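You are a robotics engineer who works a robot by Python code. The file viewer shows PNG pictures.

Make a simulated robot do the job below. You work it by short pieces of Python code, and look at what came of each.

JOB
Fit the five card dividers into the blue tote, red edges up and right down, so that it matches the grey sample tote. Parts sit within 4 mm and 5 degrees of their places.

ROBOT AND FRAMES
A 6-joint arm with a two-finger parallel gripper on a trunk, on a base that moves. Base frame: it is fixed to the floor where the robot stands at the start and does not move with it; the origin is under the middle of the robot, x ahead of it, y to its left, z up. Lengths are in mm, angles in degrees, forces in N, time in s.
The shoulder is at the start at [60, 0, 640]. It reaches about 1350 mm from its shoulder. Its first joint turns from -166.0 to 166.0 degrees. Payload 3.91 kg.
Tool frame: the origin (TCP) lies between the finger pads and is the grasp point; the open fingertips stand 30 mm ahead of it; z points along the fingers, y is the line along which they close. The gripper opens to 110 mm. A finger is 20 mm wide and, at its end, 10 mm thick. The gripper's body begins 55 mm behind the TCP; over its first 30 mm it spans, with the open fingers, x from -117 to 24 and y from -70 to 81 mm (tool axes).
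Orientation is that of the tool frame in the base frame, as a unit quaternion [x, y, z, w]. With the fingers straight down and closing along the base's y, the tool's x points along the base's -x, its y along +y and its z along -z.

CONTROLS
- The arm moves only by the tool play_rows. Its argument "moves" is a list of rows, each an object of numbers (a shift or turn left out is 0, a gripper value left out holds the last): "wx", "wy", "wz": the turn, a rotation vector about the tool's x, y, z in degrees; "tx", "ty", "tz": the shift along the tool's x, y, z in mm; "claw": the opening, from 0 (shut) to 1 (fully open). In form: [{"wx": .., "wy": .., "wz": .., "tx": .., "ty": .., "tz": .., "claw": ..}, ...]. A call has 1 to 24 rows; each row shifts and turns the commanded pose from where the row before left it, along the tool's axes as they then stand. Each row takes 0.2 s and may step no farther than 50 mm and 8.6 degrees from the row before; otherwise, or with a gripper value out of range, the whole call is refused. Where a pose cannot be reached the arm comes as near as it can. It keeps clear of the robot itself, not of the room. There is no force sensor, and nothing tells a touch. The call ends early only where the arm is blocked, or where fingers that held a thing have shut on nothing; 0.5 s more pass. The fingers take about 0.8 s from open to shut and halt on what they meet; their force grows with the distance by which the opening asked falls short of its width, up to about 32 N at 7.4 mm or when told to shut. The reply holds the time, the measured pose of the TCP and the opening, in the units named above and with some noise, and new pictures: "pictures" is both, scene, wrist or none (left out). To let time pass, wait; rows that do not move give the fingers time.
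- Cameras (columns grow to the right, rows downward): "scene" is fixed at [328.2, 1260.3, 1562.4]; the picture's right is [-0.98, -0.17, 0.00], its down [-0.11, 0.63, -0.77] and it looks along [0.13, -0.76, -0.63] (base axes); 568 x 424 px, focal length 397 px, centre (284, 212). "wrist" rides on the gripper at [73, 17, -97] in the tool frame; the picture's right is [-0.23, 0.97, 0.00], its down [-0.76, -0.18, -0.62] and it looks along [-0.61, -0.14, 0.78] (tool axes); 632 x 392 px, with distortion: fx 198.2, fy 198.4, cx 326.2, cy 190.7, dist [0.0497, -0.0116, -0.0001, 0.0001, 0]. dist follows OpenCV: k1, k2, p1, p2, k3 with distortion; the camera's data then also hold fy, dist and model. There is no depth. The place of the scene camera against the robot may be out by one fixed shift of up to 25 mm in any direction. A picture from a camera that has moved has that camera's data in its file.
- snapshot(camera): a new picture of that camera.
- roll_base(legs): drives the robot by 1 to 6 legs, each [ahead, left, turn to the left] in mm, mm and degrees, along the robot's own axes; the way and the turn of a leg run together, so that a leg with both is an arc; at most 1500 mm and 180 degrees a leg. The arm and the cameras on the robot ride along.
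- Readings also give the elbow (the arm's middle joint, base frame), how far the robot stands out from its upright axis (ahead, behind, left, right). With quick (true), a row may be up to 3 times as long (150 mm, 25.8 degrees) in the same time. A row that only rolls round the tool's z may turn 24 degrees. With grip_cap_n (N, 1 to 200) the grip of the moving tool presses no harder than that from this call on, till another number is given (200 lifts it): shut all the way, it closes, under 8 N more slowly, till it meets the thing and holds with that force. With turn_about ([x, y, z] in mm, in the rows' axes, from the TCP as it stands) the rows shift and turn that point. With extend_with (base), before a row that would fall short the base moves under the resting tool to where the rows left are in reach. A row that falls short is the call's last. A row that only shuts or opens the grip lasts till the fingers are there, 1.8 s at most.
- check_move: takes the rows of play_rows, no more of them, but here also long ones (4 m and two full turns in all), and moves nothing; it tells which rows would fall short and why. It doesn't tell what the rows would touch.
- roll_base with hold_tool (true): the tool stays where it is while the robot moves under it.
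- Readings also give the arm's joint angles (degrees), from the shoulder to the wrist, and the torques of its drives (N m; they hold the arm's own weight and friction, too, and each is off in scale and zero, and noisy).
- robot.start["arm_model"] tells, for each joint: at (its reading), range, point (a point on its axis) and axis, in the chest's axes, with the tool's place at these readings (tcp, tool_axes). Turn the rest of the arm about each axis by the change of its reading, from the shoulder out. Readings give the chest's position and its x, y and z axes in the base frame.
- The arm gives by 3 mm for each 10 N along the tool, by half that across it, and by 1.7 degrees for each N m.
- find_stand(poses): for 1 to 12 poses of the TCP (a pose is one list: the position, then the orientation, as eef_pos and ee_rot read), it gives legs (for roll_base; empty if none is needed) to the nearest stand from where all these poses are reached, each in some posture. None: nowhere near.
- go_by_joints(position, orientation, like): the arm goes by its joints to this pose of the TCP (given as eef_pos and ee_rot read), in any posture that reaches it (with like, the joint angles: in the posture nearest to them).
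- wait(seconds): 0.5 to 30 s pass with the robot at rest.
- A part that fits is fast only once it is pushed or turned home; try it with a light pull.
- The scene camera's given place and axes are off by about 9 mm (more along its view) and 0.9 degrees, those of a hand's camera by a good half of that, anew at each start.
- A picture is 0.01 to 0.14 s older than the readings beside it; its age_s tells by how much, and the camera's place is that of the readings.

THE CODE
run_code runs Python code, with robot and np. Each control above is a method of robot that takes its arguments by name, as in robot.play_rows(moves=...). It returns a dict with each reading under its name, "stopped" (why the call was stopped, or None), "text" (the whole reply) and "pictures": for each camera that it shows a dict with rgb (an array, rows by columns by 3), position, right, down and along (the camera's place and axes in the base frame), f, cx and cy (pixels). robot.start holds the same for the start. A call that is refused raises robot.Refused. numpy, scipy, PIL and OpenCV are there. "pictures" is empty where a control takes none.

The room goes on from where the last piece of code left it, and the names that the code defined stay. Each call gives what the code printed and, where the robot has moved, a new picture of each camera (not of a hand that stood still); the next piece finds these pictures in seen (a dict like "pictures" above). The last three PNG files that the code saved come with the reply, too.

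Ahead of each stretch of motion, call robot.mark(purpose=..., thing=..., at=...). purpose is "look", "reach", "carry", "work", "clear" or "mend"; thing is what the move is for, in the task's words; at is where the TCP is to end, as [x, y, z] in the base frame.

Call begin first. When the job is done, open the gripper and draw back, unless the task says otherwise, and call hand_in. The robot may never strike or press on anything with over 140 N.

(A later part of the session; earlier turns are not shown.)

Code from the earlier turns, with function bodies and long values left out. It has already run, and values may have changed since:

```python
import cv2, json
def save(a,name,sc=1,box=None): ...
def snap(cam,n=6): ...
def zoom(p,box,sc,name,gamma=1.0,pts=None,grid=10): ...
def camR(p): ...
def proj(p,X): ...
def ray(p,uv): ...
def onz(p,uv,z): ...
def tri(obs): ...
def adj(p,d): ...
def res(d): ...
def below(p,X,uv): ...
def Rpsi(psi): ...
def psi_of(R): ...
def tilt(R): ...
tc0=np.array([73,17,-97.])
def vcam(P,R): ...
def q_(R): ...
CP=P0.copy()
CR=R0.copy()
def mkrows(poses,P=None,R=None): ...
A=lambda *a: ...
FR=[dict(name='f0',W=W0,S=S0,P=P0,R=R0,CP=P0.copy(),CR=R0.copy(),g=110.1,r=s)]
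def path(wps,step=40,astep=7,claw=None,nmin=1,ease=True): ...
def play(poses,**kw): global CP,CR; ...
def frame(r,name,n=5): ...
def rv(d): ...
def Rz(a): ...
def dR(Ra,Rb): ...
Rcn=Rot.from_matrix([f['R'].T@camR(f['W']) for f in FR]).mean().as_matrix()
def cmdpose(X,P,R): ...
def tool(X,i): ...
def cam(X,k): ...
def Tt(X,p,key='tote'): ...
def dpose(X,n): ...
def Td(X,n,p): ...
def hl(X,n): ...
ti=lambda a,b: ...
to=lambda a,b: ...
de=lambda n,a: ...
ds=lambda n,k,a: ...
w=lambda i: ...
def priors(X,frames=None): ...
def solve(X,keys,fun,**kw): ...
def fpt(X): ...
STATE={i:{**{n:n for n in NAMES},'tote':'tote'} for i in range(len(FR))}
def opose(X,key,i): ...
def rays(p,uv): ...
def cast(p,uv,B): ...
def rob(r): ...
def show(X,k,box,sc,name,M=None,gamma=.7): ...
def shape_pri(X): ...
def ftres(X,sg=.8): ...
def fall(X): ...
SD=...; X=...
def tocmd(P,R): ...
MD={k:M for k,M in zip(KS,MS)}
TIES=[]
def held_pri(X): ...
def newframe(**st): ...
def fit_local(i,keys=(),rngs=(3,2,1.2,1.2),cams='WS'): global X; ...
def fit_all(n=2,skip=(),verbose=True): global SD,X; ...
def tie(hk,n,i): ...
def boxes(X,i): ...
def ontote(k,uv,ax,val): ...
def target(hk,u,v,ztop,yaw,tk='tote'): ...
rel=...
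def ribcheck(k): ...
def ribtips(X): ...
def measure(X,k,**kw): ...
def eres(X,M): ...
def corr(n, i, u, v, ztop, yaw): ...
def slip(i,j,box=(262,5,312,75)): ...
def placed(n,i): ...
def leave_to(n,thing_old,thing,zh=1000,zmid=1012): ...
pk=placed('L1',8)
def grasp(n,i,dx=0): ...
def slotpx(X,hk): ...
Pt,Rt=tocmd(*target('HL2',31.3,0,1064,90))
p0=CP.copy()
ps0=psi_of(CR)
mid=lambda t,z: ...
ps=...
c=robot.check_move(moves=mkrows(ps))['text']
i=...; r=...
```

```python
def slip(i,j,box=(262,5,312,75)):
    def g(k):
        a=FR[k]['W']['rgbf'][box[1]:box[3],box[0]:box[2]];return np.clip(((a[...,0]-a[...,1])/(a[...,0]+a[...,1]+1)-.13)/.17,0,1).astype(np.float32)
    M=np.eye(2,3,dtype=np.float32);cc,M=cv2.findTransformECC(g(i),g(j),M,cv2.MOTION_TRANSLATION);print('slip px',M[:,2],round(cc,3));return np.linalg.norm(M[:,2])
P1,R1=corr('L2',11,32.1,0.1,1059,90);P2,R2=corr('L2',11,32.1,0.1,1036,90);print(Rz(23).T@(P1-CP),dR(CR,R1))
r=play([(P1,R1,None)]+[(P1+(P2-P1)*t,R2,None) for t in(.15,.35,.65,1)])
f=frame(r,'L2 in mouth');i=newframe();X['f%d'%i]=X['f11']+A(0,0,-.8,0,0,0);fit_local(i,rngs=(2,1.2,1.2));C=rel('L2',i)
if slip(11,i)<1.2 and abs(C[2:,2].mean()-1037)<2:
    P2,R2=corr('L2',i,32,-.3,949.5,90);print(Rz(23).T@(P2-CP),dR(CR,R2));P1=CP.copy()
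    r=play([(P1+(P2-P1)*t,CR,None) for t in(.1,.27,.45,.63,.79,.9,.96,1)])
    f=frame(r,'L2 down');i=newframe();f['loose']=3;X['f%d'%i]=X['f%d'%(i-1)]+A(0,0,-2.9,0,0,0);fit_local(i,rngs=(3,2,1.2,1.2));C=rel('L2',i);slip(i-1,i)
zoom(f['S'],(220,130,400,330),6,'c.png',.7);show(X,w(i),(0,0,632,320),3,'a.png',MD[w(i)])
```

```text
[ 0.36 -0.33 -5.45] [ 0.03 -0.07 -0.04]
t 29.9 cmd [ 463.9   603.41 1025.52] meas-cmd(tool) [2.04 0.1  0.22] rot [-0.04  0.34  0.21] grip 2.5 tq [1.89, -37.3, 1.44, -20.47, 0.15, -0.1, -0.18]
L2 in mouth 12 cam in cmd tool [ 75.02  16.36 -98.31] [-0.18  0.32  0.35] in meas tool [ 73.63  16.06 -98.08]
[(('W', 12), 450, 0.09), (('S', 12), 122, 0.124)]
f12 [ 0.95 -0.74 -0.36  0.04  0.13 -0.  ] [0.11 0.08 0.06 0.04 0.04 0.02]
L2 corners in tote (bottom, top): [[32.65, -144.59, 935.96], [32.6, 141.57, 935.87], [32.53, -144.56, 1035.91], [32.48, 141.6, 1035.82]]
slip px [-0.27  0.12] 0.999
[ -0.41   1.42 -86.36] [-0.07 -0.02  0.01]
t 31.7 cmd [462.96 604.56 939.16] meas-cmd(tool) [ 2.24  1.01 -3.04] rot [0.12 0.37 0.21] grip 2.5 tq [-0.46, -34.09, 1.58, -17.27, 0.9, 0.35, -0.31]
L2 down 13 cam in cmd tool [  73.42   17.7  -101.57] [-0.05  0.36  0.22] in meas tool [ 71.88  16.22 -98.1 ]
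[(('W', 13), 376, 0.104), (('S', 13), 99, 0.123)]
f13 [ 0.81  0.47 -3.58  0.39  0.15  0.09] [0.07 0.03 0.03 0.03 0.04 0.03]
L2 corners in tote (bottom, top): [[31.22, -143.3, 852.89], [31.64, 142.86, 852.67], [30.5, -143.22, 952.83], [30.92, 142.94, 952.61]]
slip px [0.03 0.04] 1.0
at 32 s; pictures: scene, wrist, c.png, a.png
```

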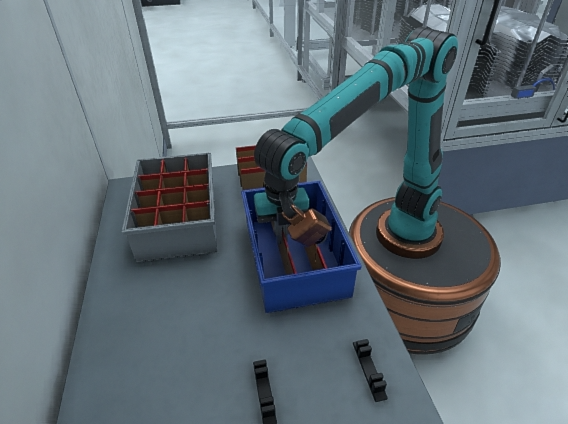

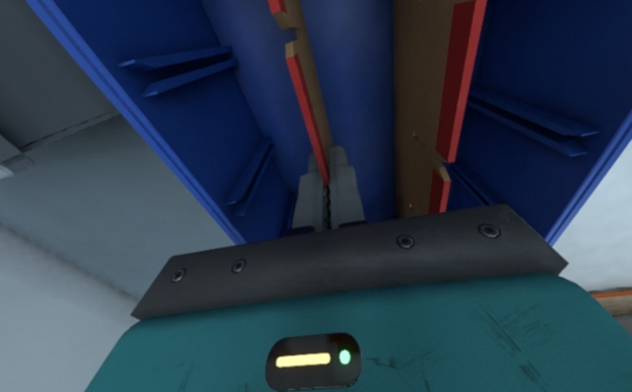

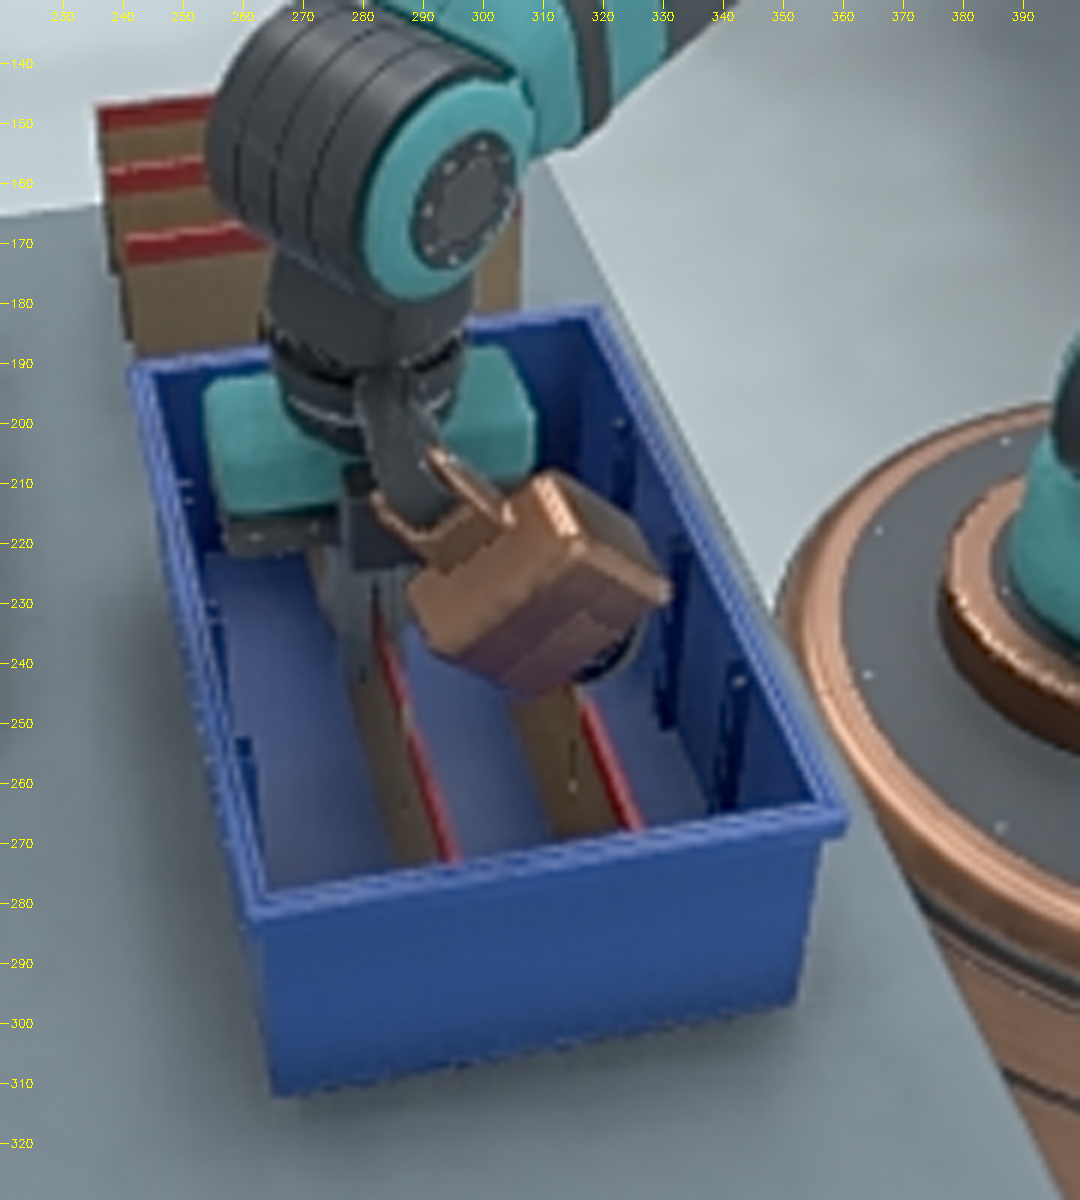

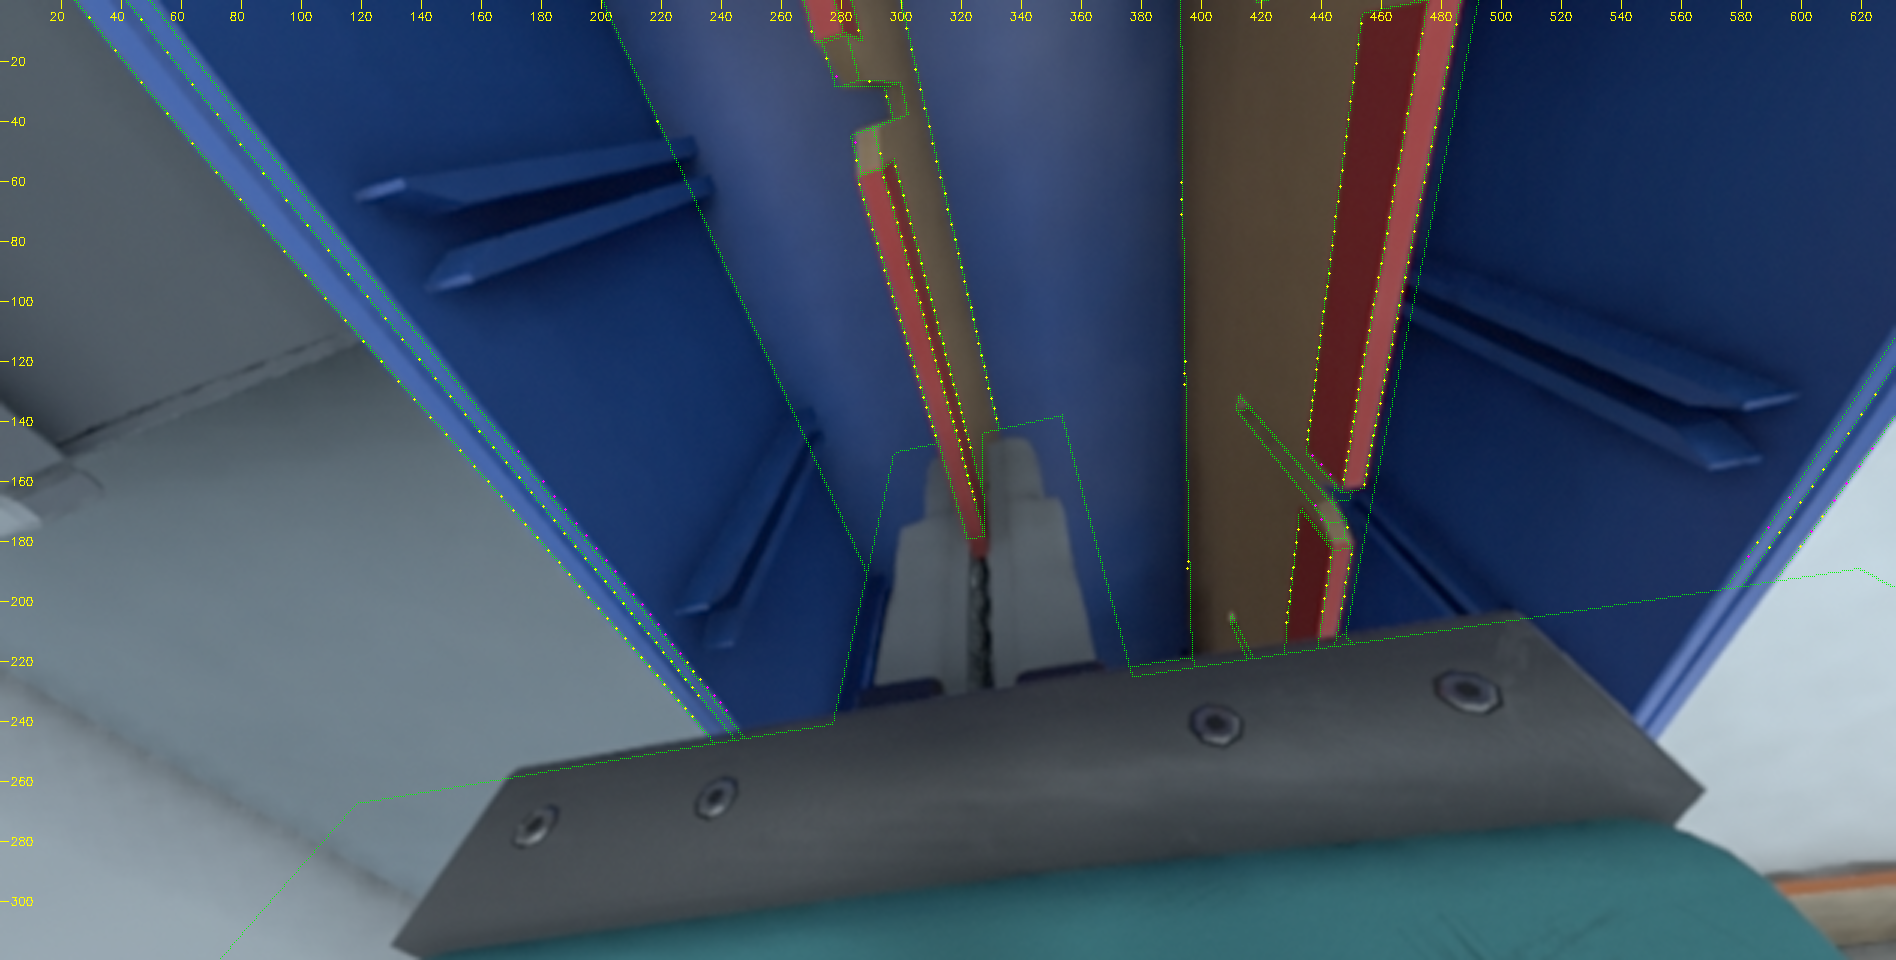

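```python
X['PL1'][2]=952.7
fit_all(3,verbose=False);rel('L1',13);C=rel('L2',13);print(X['zt'],X['td'],X['dh'])
assert C[:2,2].max()<X['zt'][1]+1.5
pk=placed('L2',13)
r=leave_to('s1','second long card divider','first short card divider')
f=frame(r,'s1 hover');i=newframe(L2=pk);fit_local(i,[pk]);fit_all();C=rel('L1',i);C=rel('L2',i)
show(X,w(i),(0,0,632,320),3,'a.png',MD[w(i)]);zoom(f['S'],(115,130,375,320),6,'c.png',.7)
```

```text
[('S0', 379, 0.09), ('W0', 115, 0.07), ('W1', 148, 0.08), ('W2', 389, 0.08), ('W3', 507, 0.1), ('W4', 314, 0.09), ('W5', 371, 0.11), ('S5', 199, 0.07), ('W6', 311, 0.09), ('S6', 249, 0.1), ('W7', 356, 0.1), ('S7', 242, 0.1), ('W8', 252, 0.11), ('S8', 220, 0.1), ('W9', 165, 0.09), ('S9', 132, 0.09), ('W10', 169, 0.09), ('S10', 126, 0.1), ('W11', 421, 0.08), ('S11', 124, 0.15), ('W12', 461, 0.08), ('S12', 119, 0.14), ('W13', 382, 0.08), ('S13', 98, 0.13)]
L1 corners in tote (bottom, top): [[-32.28, -143.38, 853.39], [-32.57, 142.75, 852.4], [-32.29, -143.03, 953.35], [-32.59, 143.1, 952.36]]
L2 corners in tote (bottom, top): [[31.29, -143.33, 853.08], [31.76, 142.8, 852.74], [30.84, -143.21, 953.04], [31.32, 142.92, 952.7]]
[848.45 852.2 ] [ 95.31 145.25 956.48 104.09 154.15 955.36] [99.96  2.24 51.6  31.97  0.13]
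every row is in reach 15
t 32.3 cmd [462.96 604.56 939.16] meas-cmd(tool) [ 1.88  1.62 -0.34] rot [0.12 0.37 0.21] grip 26.4 tq [1.49, -37.17, 0.6, -20.44, 0.5, 0.07, -0.25]
t 35.9 cmd [532.73 360.18 998.95] meas-cmd(tool) [-0.3  -2.27 -1.45] rot [ 0.1  -0.18  0.18] grip 26.4 tq [1.21, -24.15, 0.63, -20.81, 0.33, -0.19, -0.33]
s1 hover 14 cam in cmd tool [ 71.95  15.46 -99.39] [-0.03 -0.13  0.29] in meas tool [ 72.    17.33 -98.19]
[(('W', 14), 689, 0.098), (('S', 14), 185, 0.136)]
f14 [-1.71 -0.16 -0.82 -0.15 -0.16 -0.11] [0.05 0.04 0.03 0.02 0.03 0.01]
PL2 [463.98 600.72 952.97  -0.13   0.05 112.97] [0.16 0.51 0.42 0.13 0.17 0.11]
[('S0', 376, 0.09), ('W0', 115, 0.07), ('W1', 151, 0.09), ('W2', 391, 0.08), ('W3', 506, 0.09), ('W4', 314, 0.09), ('W5', 372, 0.12), ('S5', 198, 0.08), ('W6', 315, 0.1), ('S6', 248, 0.1), ('W7', 360, 0.1), ('S7', 241, 0.1), ('W8', 254, 0.11), ('S8', 219, 0.1), ('W9', 166, 0.1), ('S9', 131, 0.09), ('W10', 168, 0.09), ('S10', 126, 0.11), ('W11', 427, 0.08), ('S11', 125, 0.15), ('W12', 463, 0.08), ('S12', 122, 0.15), ('W13', 383, 0.09), ('S13', 98, 0.13), ('W14', 686, 0.08), ('S14', 186, 0.13)]
he [-0.24 -2.64 -0.71 -0.35 -0.17  0.25] [0.19 0.12 0.43 0.03 0.03 0.04]
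sc [ 0.13 -2.94 -6.01  0.46 -0.3   0.84] [0.8  0.47 0.84 0.03 0.05 0.04]
G [ 0.09 -1.25  0.39 -0.17 -0.02 -0.11] [0.23 0.23 0.27 0.03 0.04 0.03]
tote [434.9  588.8   22.94] [0.19 0.19 0.04]
td [ 95.35 145.31 956.45 104.14 154.14 955.32] [0.07 0.1  0.45 0.07 0.1  0.44]
zt [848.34 852.12] [0.47 0.48]
dd [143.15  93.62 954.74   1.45  13.94  72.06   6.07] [0.16 0.11 0.45 0.03 0.05 0.08 0.08]
L1 [353.35 858.5   22.94  -0.06] [0.27 0.24 0.05 0.07]
L2 [326.08 922.93  22.91   0.01] [0.28 0.27 0.04 0.04]
s1 [532.01 358.56  23.    -0.11] [0.31 0.26 0.06 0.09]
s2 [555.44 303.34  22.95  -0.04] [0.3  0.27 0.06 0.11]
s3 [578.86 248.14  22.94   0.02] [0.33 0.3  0.06 0.08]
dh [99.97  2.23 51.59 32.02  0.14] [0.17 0.08 0.71 0.11 0.03]
lip [9.39 2.41] [0.06 0.03]
bias [-0.81 -0.01] [0.05 0.07]
HL1 [-0.77 -0.03  9.   -0.   -0.03  0.03] [0.25 0.09 0.49 0.04 0.1  0.05]
rib [  5.41 950.83  72.06  32.02] [0.03 0.45 0.08 0.11]
PL1 [404.94 576.17 952.7   -0.04   0.04 112.94] [0.21 0.23 0.48 0.05 0.11 0.05]
HL2 [-1.71 -0.02  9.93  0.05 -0.25  0.03] [0.25 0.1  0.51 0.04 0.11 0.05]
f12 [ 0.8  -0.63 -0.15 -0.02  0.13  0.03] [0.23 0.23 0.24 0.06 0.05 0.04]
f13 [ 0.66  0.37 -3.25  0.19  0.14  0.12] [0.23 0.23 0.24 0.06 0.05 0.04]
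PL2 [463.83 600.77 952.73  -0.11   0.06 112.94] [0.26 0.61 0.64 0.13 0.18 0.12]
f14 [-1.14 -0.23 -0.69 -0.13 -0.14 -0.08] [0.3  0.25 0.29 0.05 0.05 0.04]
L1 corners in tote (bottom, top): [[-32.42, -143.18, 852.84], [-32.45, 143.11, 852.62], [-32.49, -143.1, 952.81], [-32.52, 143.19, 952.59]]
L2 corners in tote (bottom, top): [[31.51, -143.49, 852.9], [31.5, 142.8, 852.62], [31.32, -143.39, 952.87], [31.3, 142.9, 952.58]]
at 36 s; pictures: scene, wrist, a.png, c.png
```

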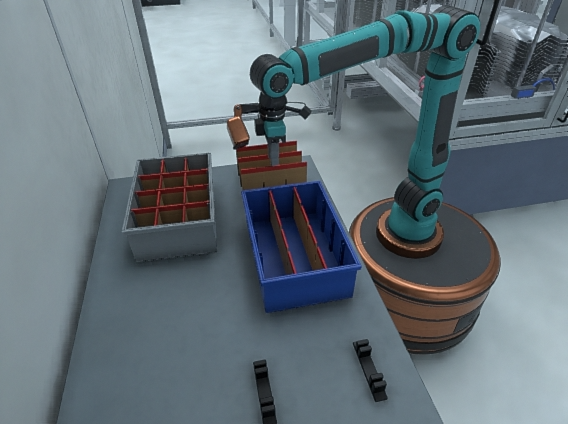

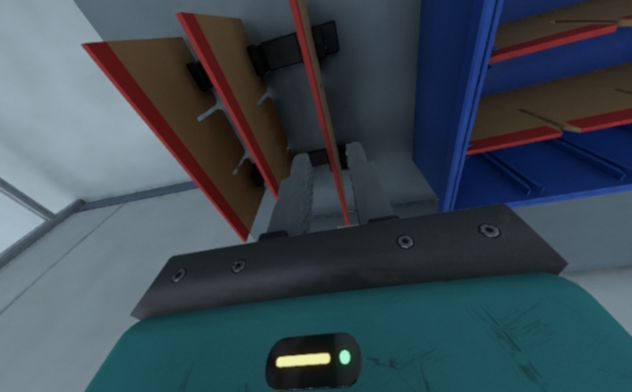

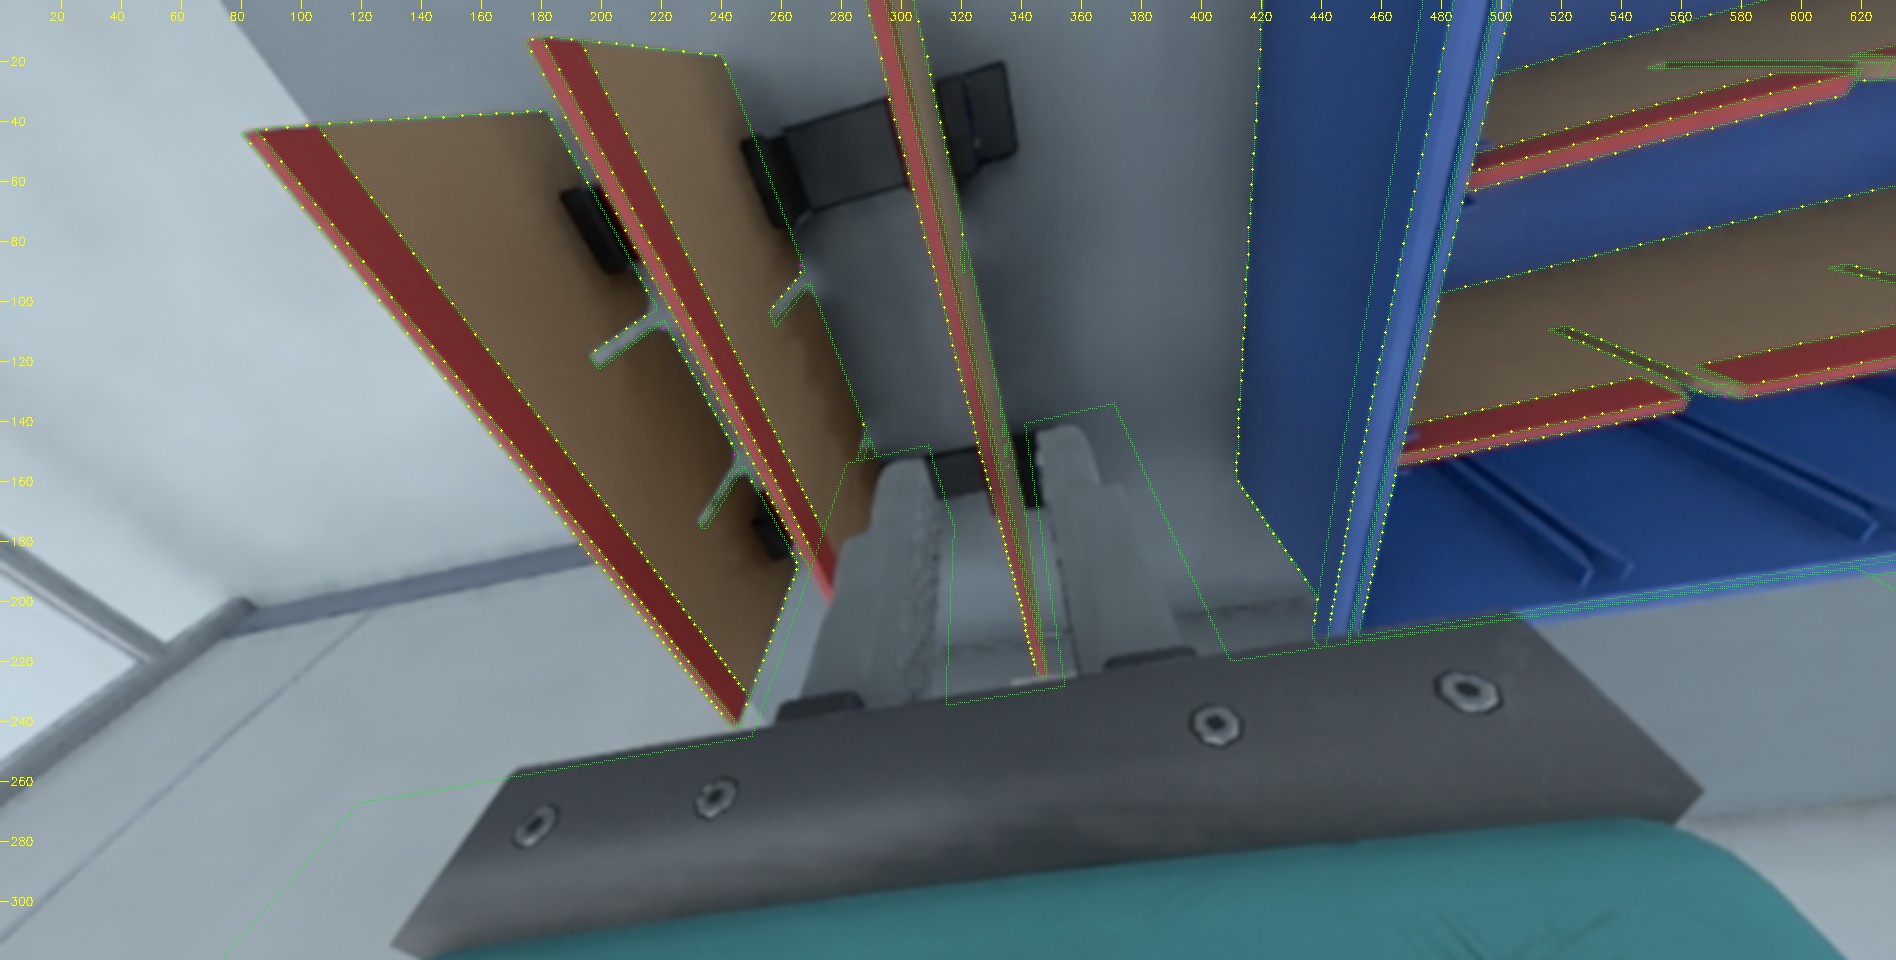

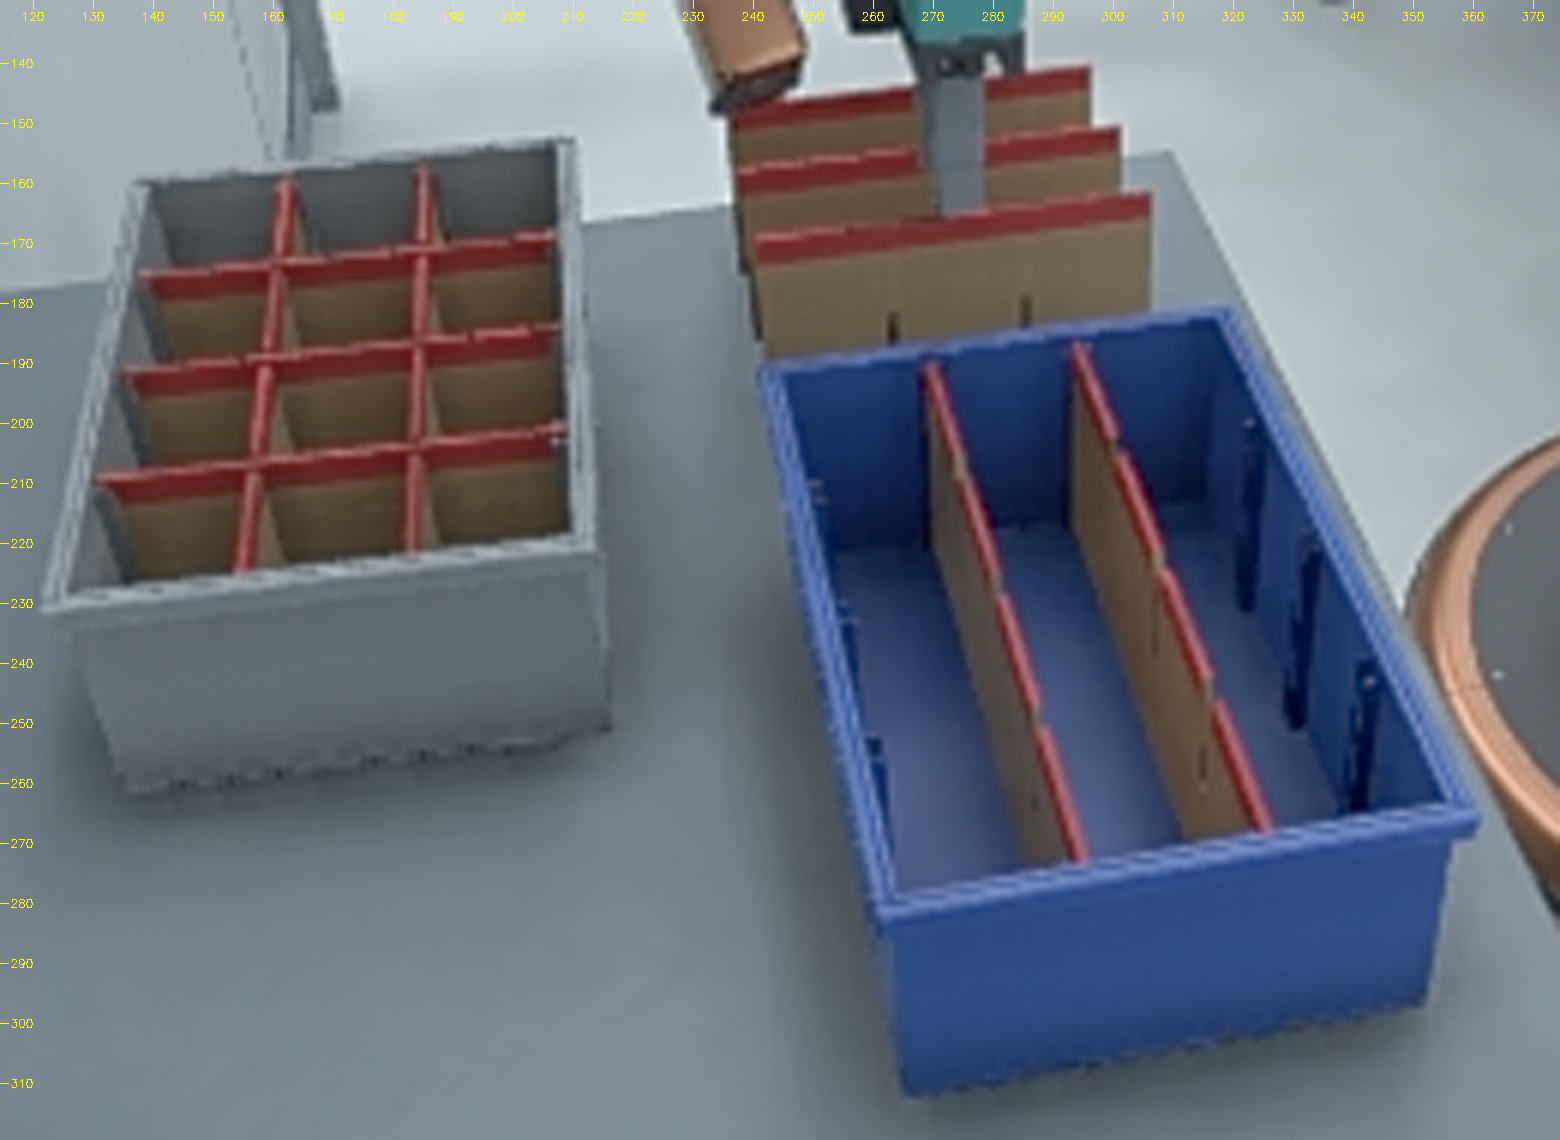

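```python
def carry_short(n,v,thing,du=0,dv=0):
    Pt,Rt=tocmd(*target('H'+n,du,v+dv,1063,0));p0=CP.copy();mid=lambda t,z:A(*(p0*(1-t)+Pt*t)[:2],z);D=np.linalg.norm((Pt-p0)[:2])
    ps=path([(p0+A(0,0,45),CR),(mid(2/D,1045),CR),(mid(35/D,1074),CR),(mid(1-25/D,1076),Rt),(mid(1,1066),Rt)],step=32)+[(Pt,Rt,None)]
    robot.mark(purpose='carry',thing=thing,at=[float(Pt[0]),float(Pt[1]),943])
    r=play(ps);f=frame(r,n+' hover');i=newframe()
    fit_local(i);fit_all(verbose=False);print(X['H'+n],SD['H'+n],X['f%d'%i]);rel('L1',i);rel('L2',i);rel(n,i)
    show(X,w(i),(0,0,632,320),3,'a.png',MD[w(i)]);show(X,('S',i),(220,130,400,330),6,'c.png',MD['S',i]);return i
i=grasp('s1',14)
assert 1.5<FR[i]['g']<4
show(X,w(i),(0,0,632,320),3,'b.png',MD[w(i)])
i=carry_short('s1',-72.2,'first short card divider')
```

```text
t 37.6 cmd [531.66 360.02 943.72] meas-cmd(tool) [ 0.58 -0.96 -2.58] rot [0.18 0.1  0.22] grip 2.2 tq [1.9, -24.66, 1.13, -20.25, 0.33, -0.15, -0.26]
s1 grip 15 cam in cmd tool [ 72.29  16.   -98.4 ] [ 0.08 -0.04  0.23] in meas tool [ 71.93  16.39 -95.76]
[(('W', 15), 597, 0.079), (('S', 15), 163, 0.142)]
f15 [-0.21  0.47 -1.06  0.04 -0.09 -0.01] [0.03 0.03 0.02 0.02 0.02 0.01]
Hs1 [ 0.47 -0.06  8.95  0.11  0.01 -0.02] [0.19 0.07 0.25 0.05 0.1  0.06]
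t 40.6 cmd [ 462.64  523.3  1053.46] meas-cmd(tool) [ 2.38 -1.16 -1.85] rot [0.28 0.1  0.22] grip 1.9 tq [2.12, -31.85, 1.46, -21.11, 0.3, -0.14, -0.35]
s1 hover 16 cam in cmd tool [ 71.76  17.53 -98.8 ] [0.01 0.13 0.17] in meas tool [ 69.61  17.95 -96.92]
[(('W', 16), 818, 0.099), (('S', 16), 166, 0.187)]
f16 [ 0.59  0.47 -0.59  0.    0.02 -0.04] [0.05 0.07 0.03 0.01 0.02 0.01]
[('S0', 375, 0.09), ('W0', 115, 0.07), ('W1', 152, 0.09), ('W2', 393, 0.09), ('W3', 508, 0.1), ('W4', 313, 0.09), ('W5', 362, 0.11), ('S5', 196, 0.07), ('W6', 318, 0.1), ('S6', 247, 0.1), ('W7', 363, 0.1), ('S7', 240, 0.1), ('W8', 259, 0.11), ('S8', 219, 0.1), ('W9', 167, 0.09), ('S9', 130, 0.09), ('W10', 166, 0.09), ('S10', 126, 0.11), ('W11', 433, 0.09), ('S11', 126, 0.16), ('W12', 465, 0.09), ('S12', 121, 0.15), ('W13', 383, 0.09), ('S13', 97, 0.13), ('W14', 684, 0.08), ('S14', 191, 0.13), ('W15', 585, 0.07), ('S15', 169, 0.13), ('W16', 827, 0.08), ('S16', 172, 0.17)]
[ 0.44 -0.05  8.71  0.11 -0.01 -0.02] [0.29 0.09 0.48 0.05 0.1  0.06] [ 0.42  0.34 -0.57 -0.01  0.03 -0.  ]
L1 corners in tote (bottom, top): [[-32.36, -143.18, 852.98], [-32.3, 143.12, 853.01], [-32.39, -143.19, 953.05], [-32.34, 143.11, 953.07]]
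L2 corners in tote (bottom, top): [[31.8, -142.97, 852.48], [31.72, 143.33, 852.84], [31.77, -143.1, 952.55], [31.68, 143.2, 952.9]]
s1 corners in tote (bottom, top): [[-94.06, -71.81, 963.42], [93.2, -71.8, 963.39], [-94.05, -71.82, 1063.49], [93.21, -71.8, 1063.46]]
at 41 s; pictures: scene, wrist, b.png, a.png, c.png
```

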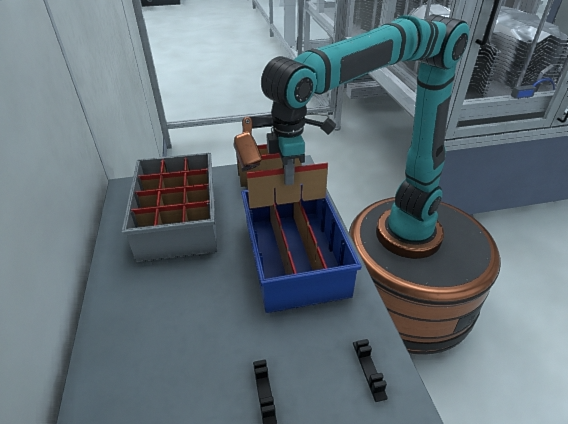

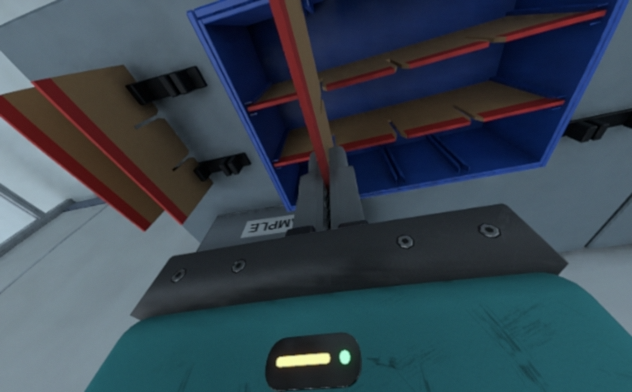

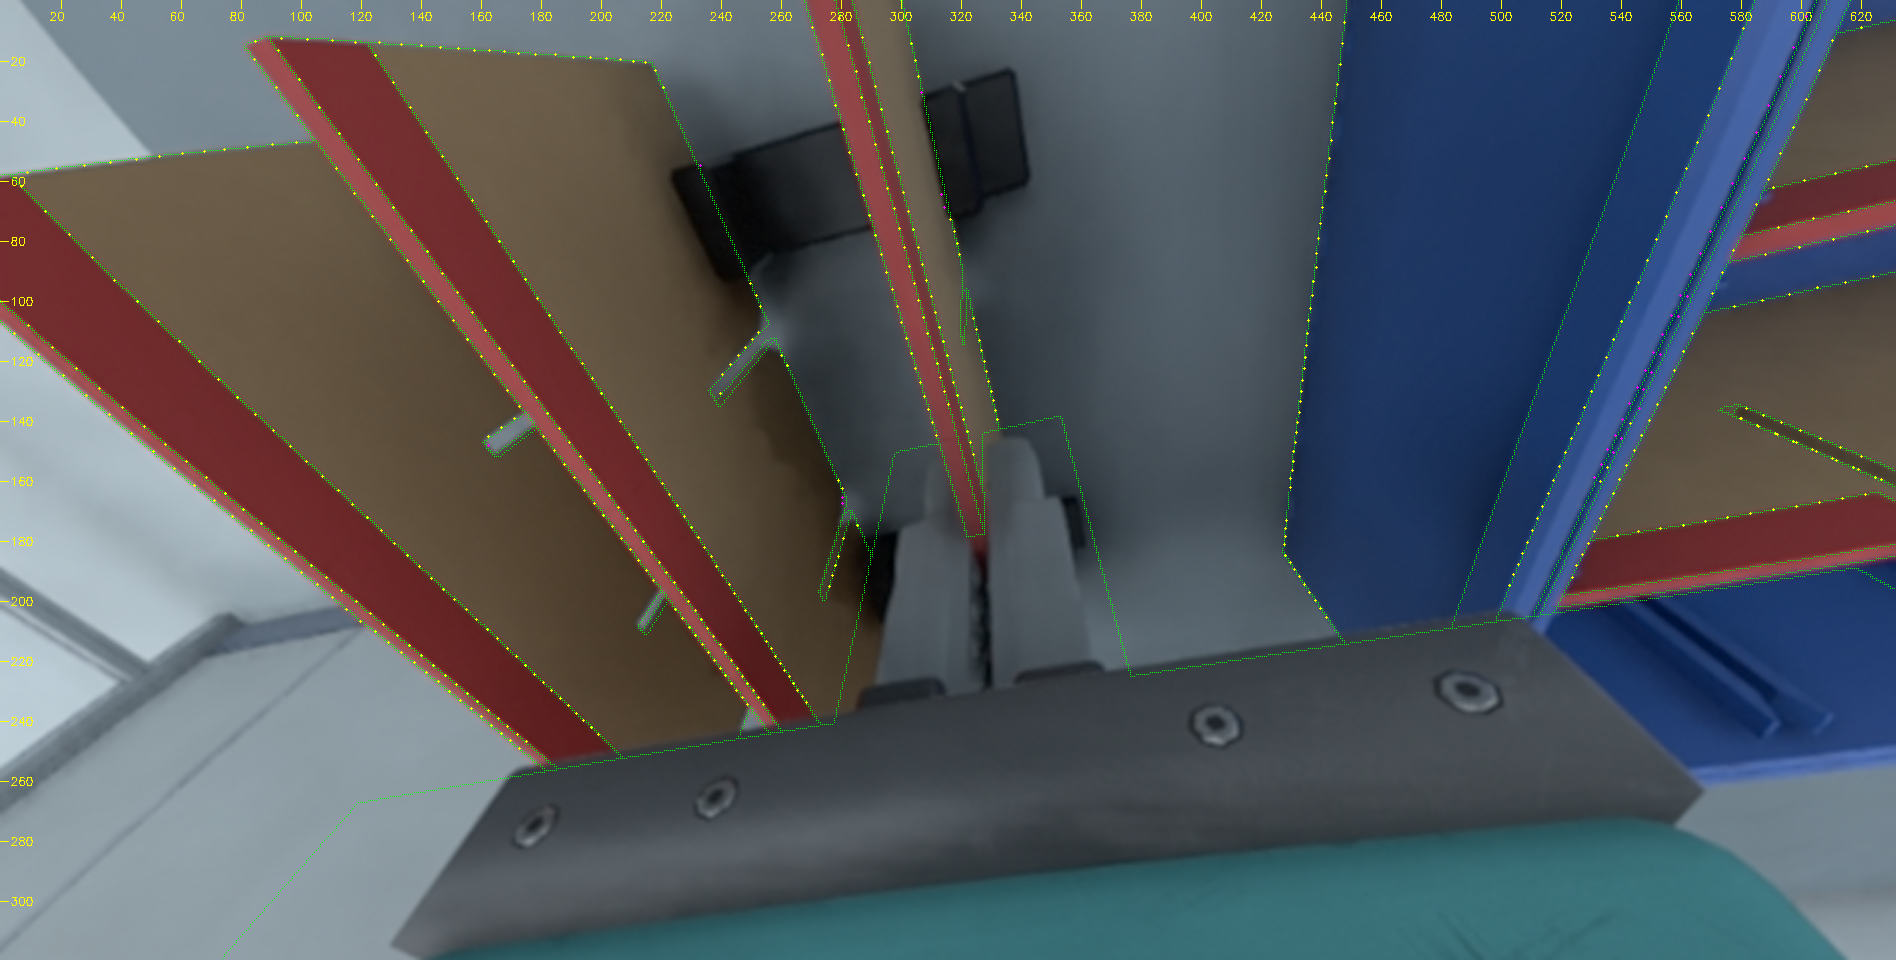

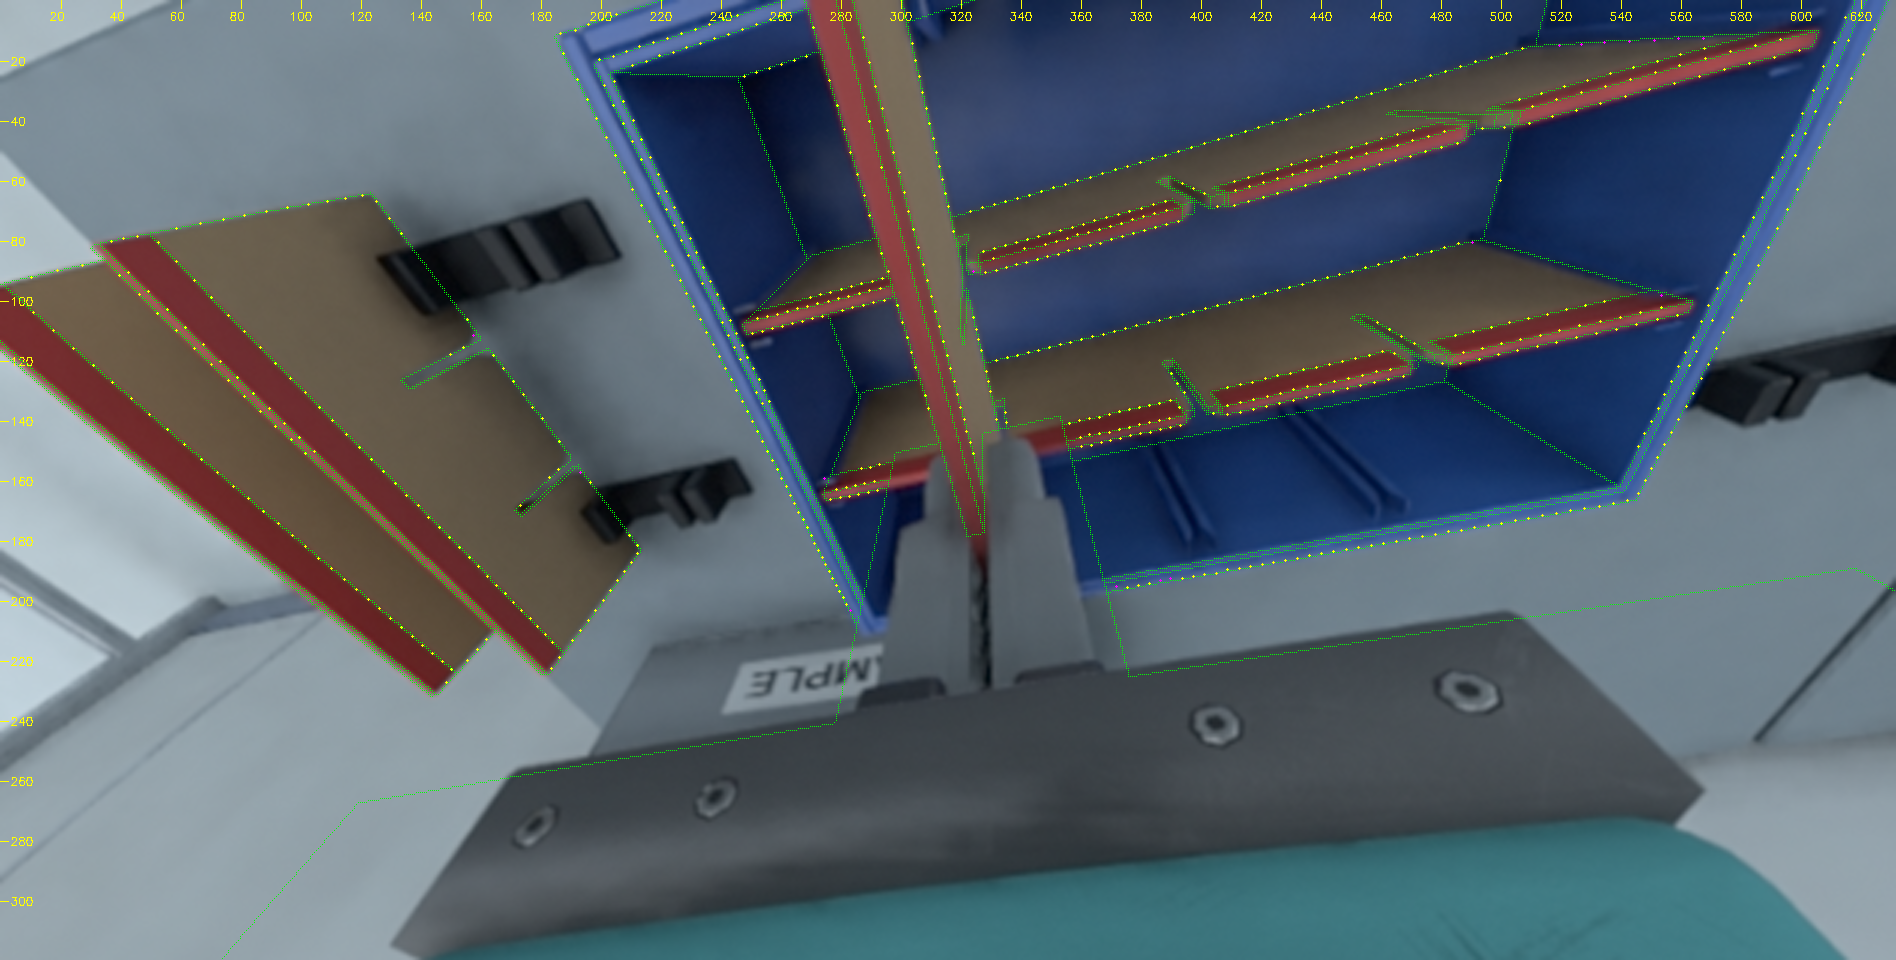

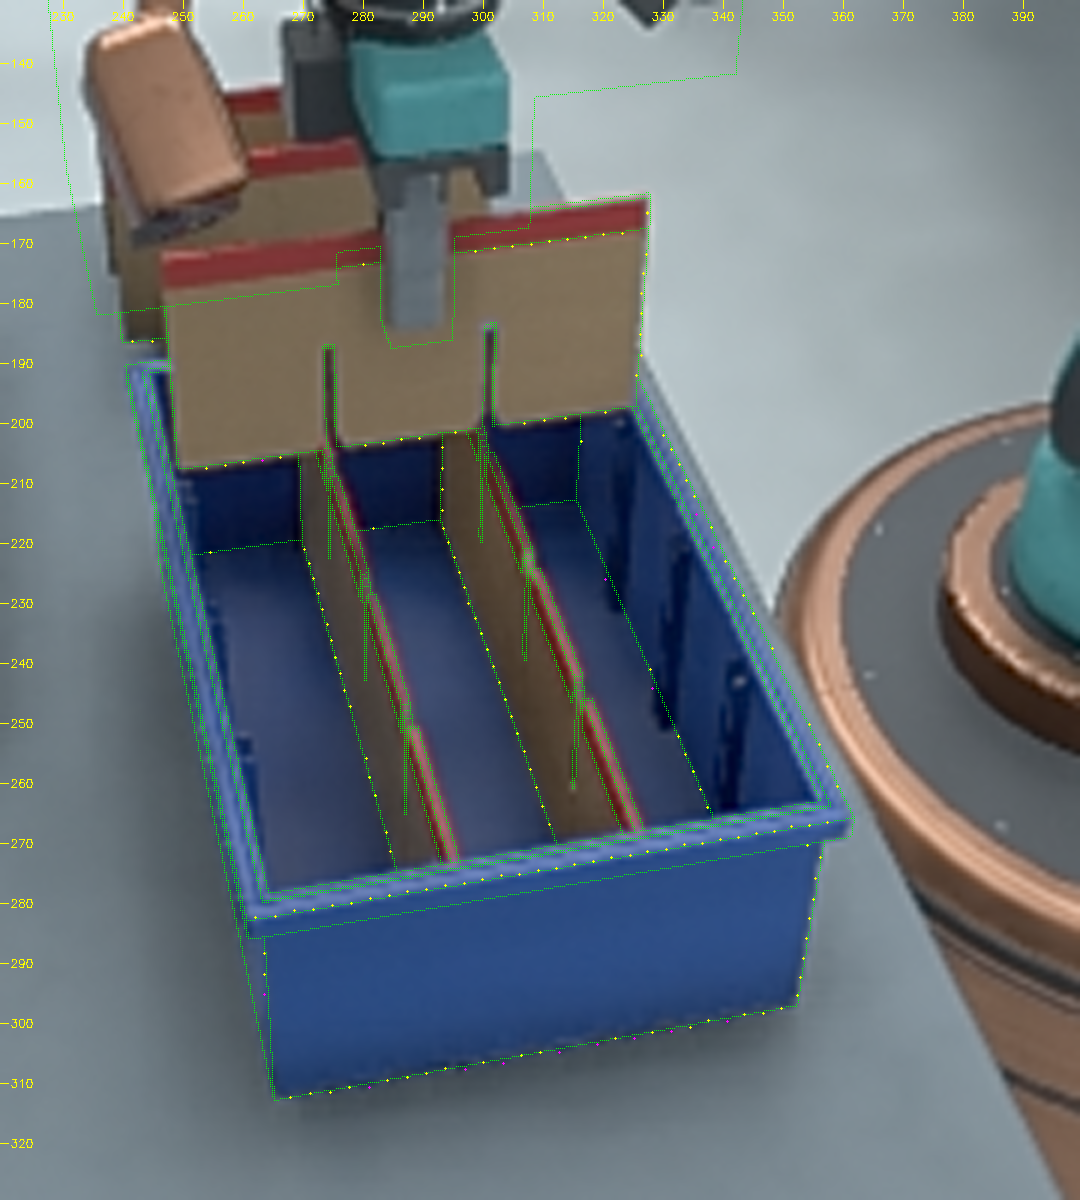

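```python
def zinit(i,base):
    f=FR[i];Rm=camR(f['W'])@Rcn.T;Pm=(f['W']['position']-Rm@tc0+f['P'])/2;P,R=cmdpose(X,f['CP'],f['CR']);d=R.T@(Pm-P);print('reading offset',d);return d
def insert_short(n,v):
    i0=len(FR)-1
    P1,R1=corr(n,i0,0,v,1059,0);P2,R2=corr(n,i0,0,v,1036,0);print(Rz(23).T@(P1-CP),dR(CR,R1))
    r=play([(P1,R1,None)]+[(P1+(P2-P1)*t,R2,None) for t in(.15,.35,.65,1)])
    f=frame(r,n+' in mouth');i=newframe();X['f%d'%i]=X['f%d'%i0].copy();d=zinit(i,0)
    X['Htmp']=X['H'+n].copy();STATE[i][n]='Htmp';fit_local(i,['Htmp'],rngs=(3,2,1.2,1.2));dh=X.pop('Htmp')-X['H'+n];STATE[i][n]='H'+n;print('change in hand',dh)
    fit_local(i,rngs=(1.2,));C=rel(n,i)
    if abs(dh[2])<1 and abs(dh[4])<.6 and abs(C[2:,2].mean()-1036.5)<1.5 and d[2]>-3.5:
        P2,R2=corr(n,i,-.1,v,949.5,0);print(Rz(23).T@(P2-CP),dR(CR,R2));P1=CP.copy()
        r=play([(A(*(P1+(P2-P1)*min(1,t*3))[:2],(P1+(P2-P1)*t)[2]),CR,None) for t in(.1,.26,.38,.48,.62,.78,.9,.96,1)])
        f=frame(r,n+' down');i=newframe();f['loose']=3;X['f%d'%i]=X['f%d'%(i-1)]+A(0,0,-3.2,0,0,0);zinit(i,0);fit_local(i,rngs=(3,2,1.2,1.2));C=rel(n,i)
    else: print('HELD BACK')
    zoom(f['S'],(220,130,400,330),6,'c.png',.7);show(X,w(i),(0,0,632,320),3,'a.png',MD[w(i)]);return i
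i=insert_short('s1',-72.1)
```

```text
[ 0.42 -0.28 -4.47] [ 0.   -0.01  0.  ]
t 42.0 cmd [ 463.13  523.28 1025.99] meas-cmd(tool) [ 0.82 -2.12 -2.22] rot [0.14 0.2  0.21] grip 1.9 tq [2.06, -30.2, 1.13, -19.97, 0.17, -0.15, -0.22]
s1 in mouth 17 cam in cmd tool [  72.23   14.82 -100.18] [-0.06  0.15  0.08] in meas tool [ 71.8   16.44 -97.76]
reading offset [-0.33 -1.18 -1.88]
[(('W', 17), 835, 0.094), (('S', 17), 163, 0.144)]
f17 [ 0.26 -0.34 -1.4  -0.08 -0.03 -0.02] [0.04 0.05 0.04 0.01 0.02 0.01]
Htmp [ 1.3  -0.08  7.93  0.1   0.27 -0.01] [0.49 0.08 0.32 0.05 0.29 0.07]
change in hand [ 0.86 -0.02 -0.78 -0.01  0.28  0.01]
[(('W', 17), 836, 0.099), (('S', 17), 162, 0.168)]
f17 [ 0.26 -0.34 -1.39 -0.08 -0.03 -0.02] [0.04 0.05 0.04 0.01 0.02 0.01]
s1 corners in tote (bottom, top): [[-93.37, -72.7, 936.67], [93.89, -72.64, 936.86], [-93.47, -72.82, 1036.73], [93.79, -72.76, 1036.92]]
[ -0.2    0.94 -87.32] [0.07 0.06 0.02]
t 44.1 cmd [462.58 524.07 938.66] meas-cmd(tool) [ 1.8   0.05 -4.54] rot [0.03 0.18 0.21] grip 1.9 tq [1.96, -25.71, 0.65, -16.19, 0.13, -0.22, -0.41]
s1 down 18 cam in cmd tool [  72.5    16.58 -103.31] [-0.19  0.14  0.13] in meas tool [ 71.07  16.22 -98.55]
reading offset [ 0.23  1.12 -4.6 ]
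[(('W', 18), 737, 0.115), (('S', 18), 135, 0.146)]
f18 [ 0.62 -0.79 -4.36 -0.11 -0.02  0.01] [0.02 0.03 0.03 0.01 0.02 0.01]
s1 corners in tote (bottom, top): [[-94.02, -72.36, 852.32], [93.24, -72.41, 852.49], [-94.11, -72.54, 952.38], [93.15, -72.58, 952.55]]
at 44 s; pictures: scene, wrist, c.png, a.png
```

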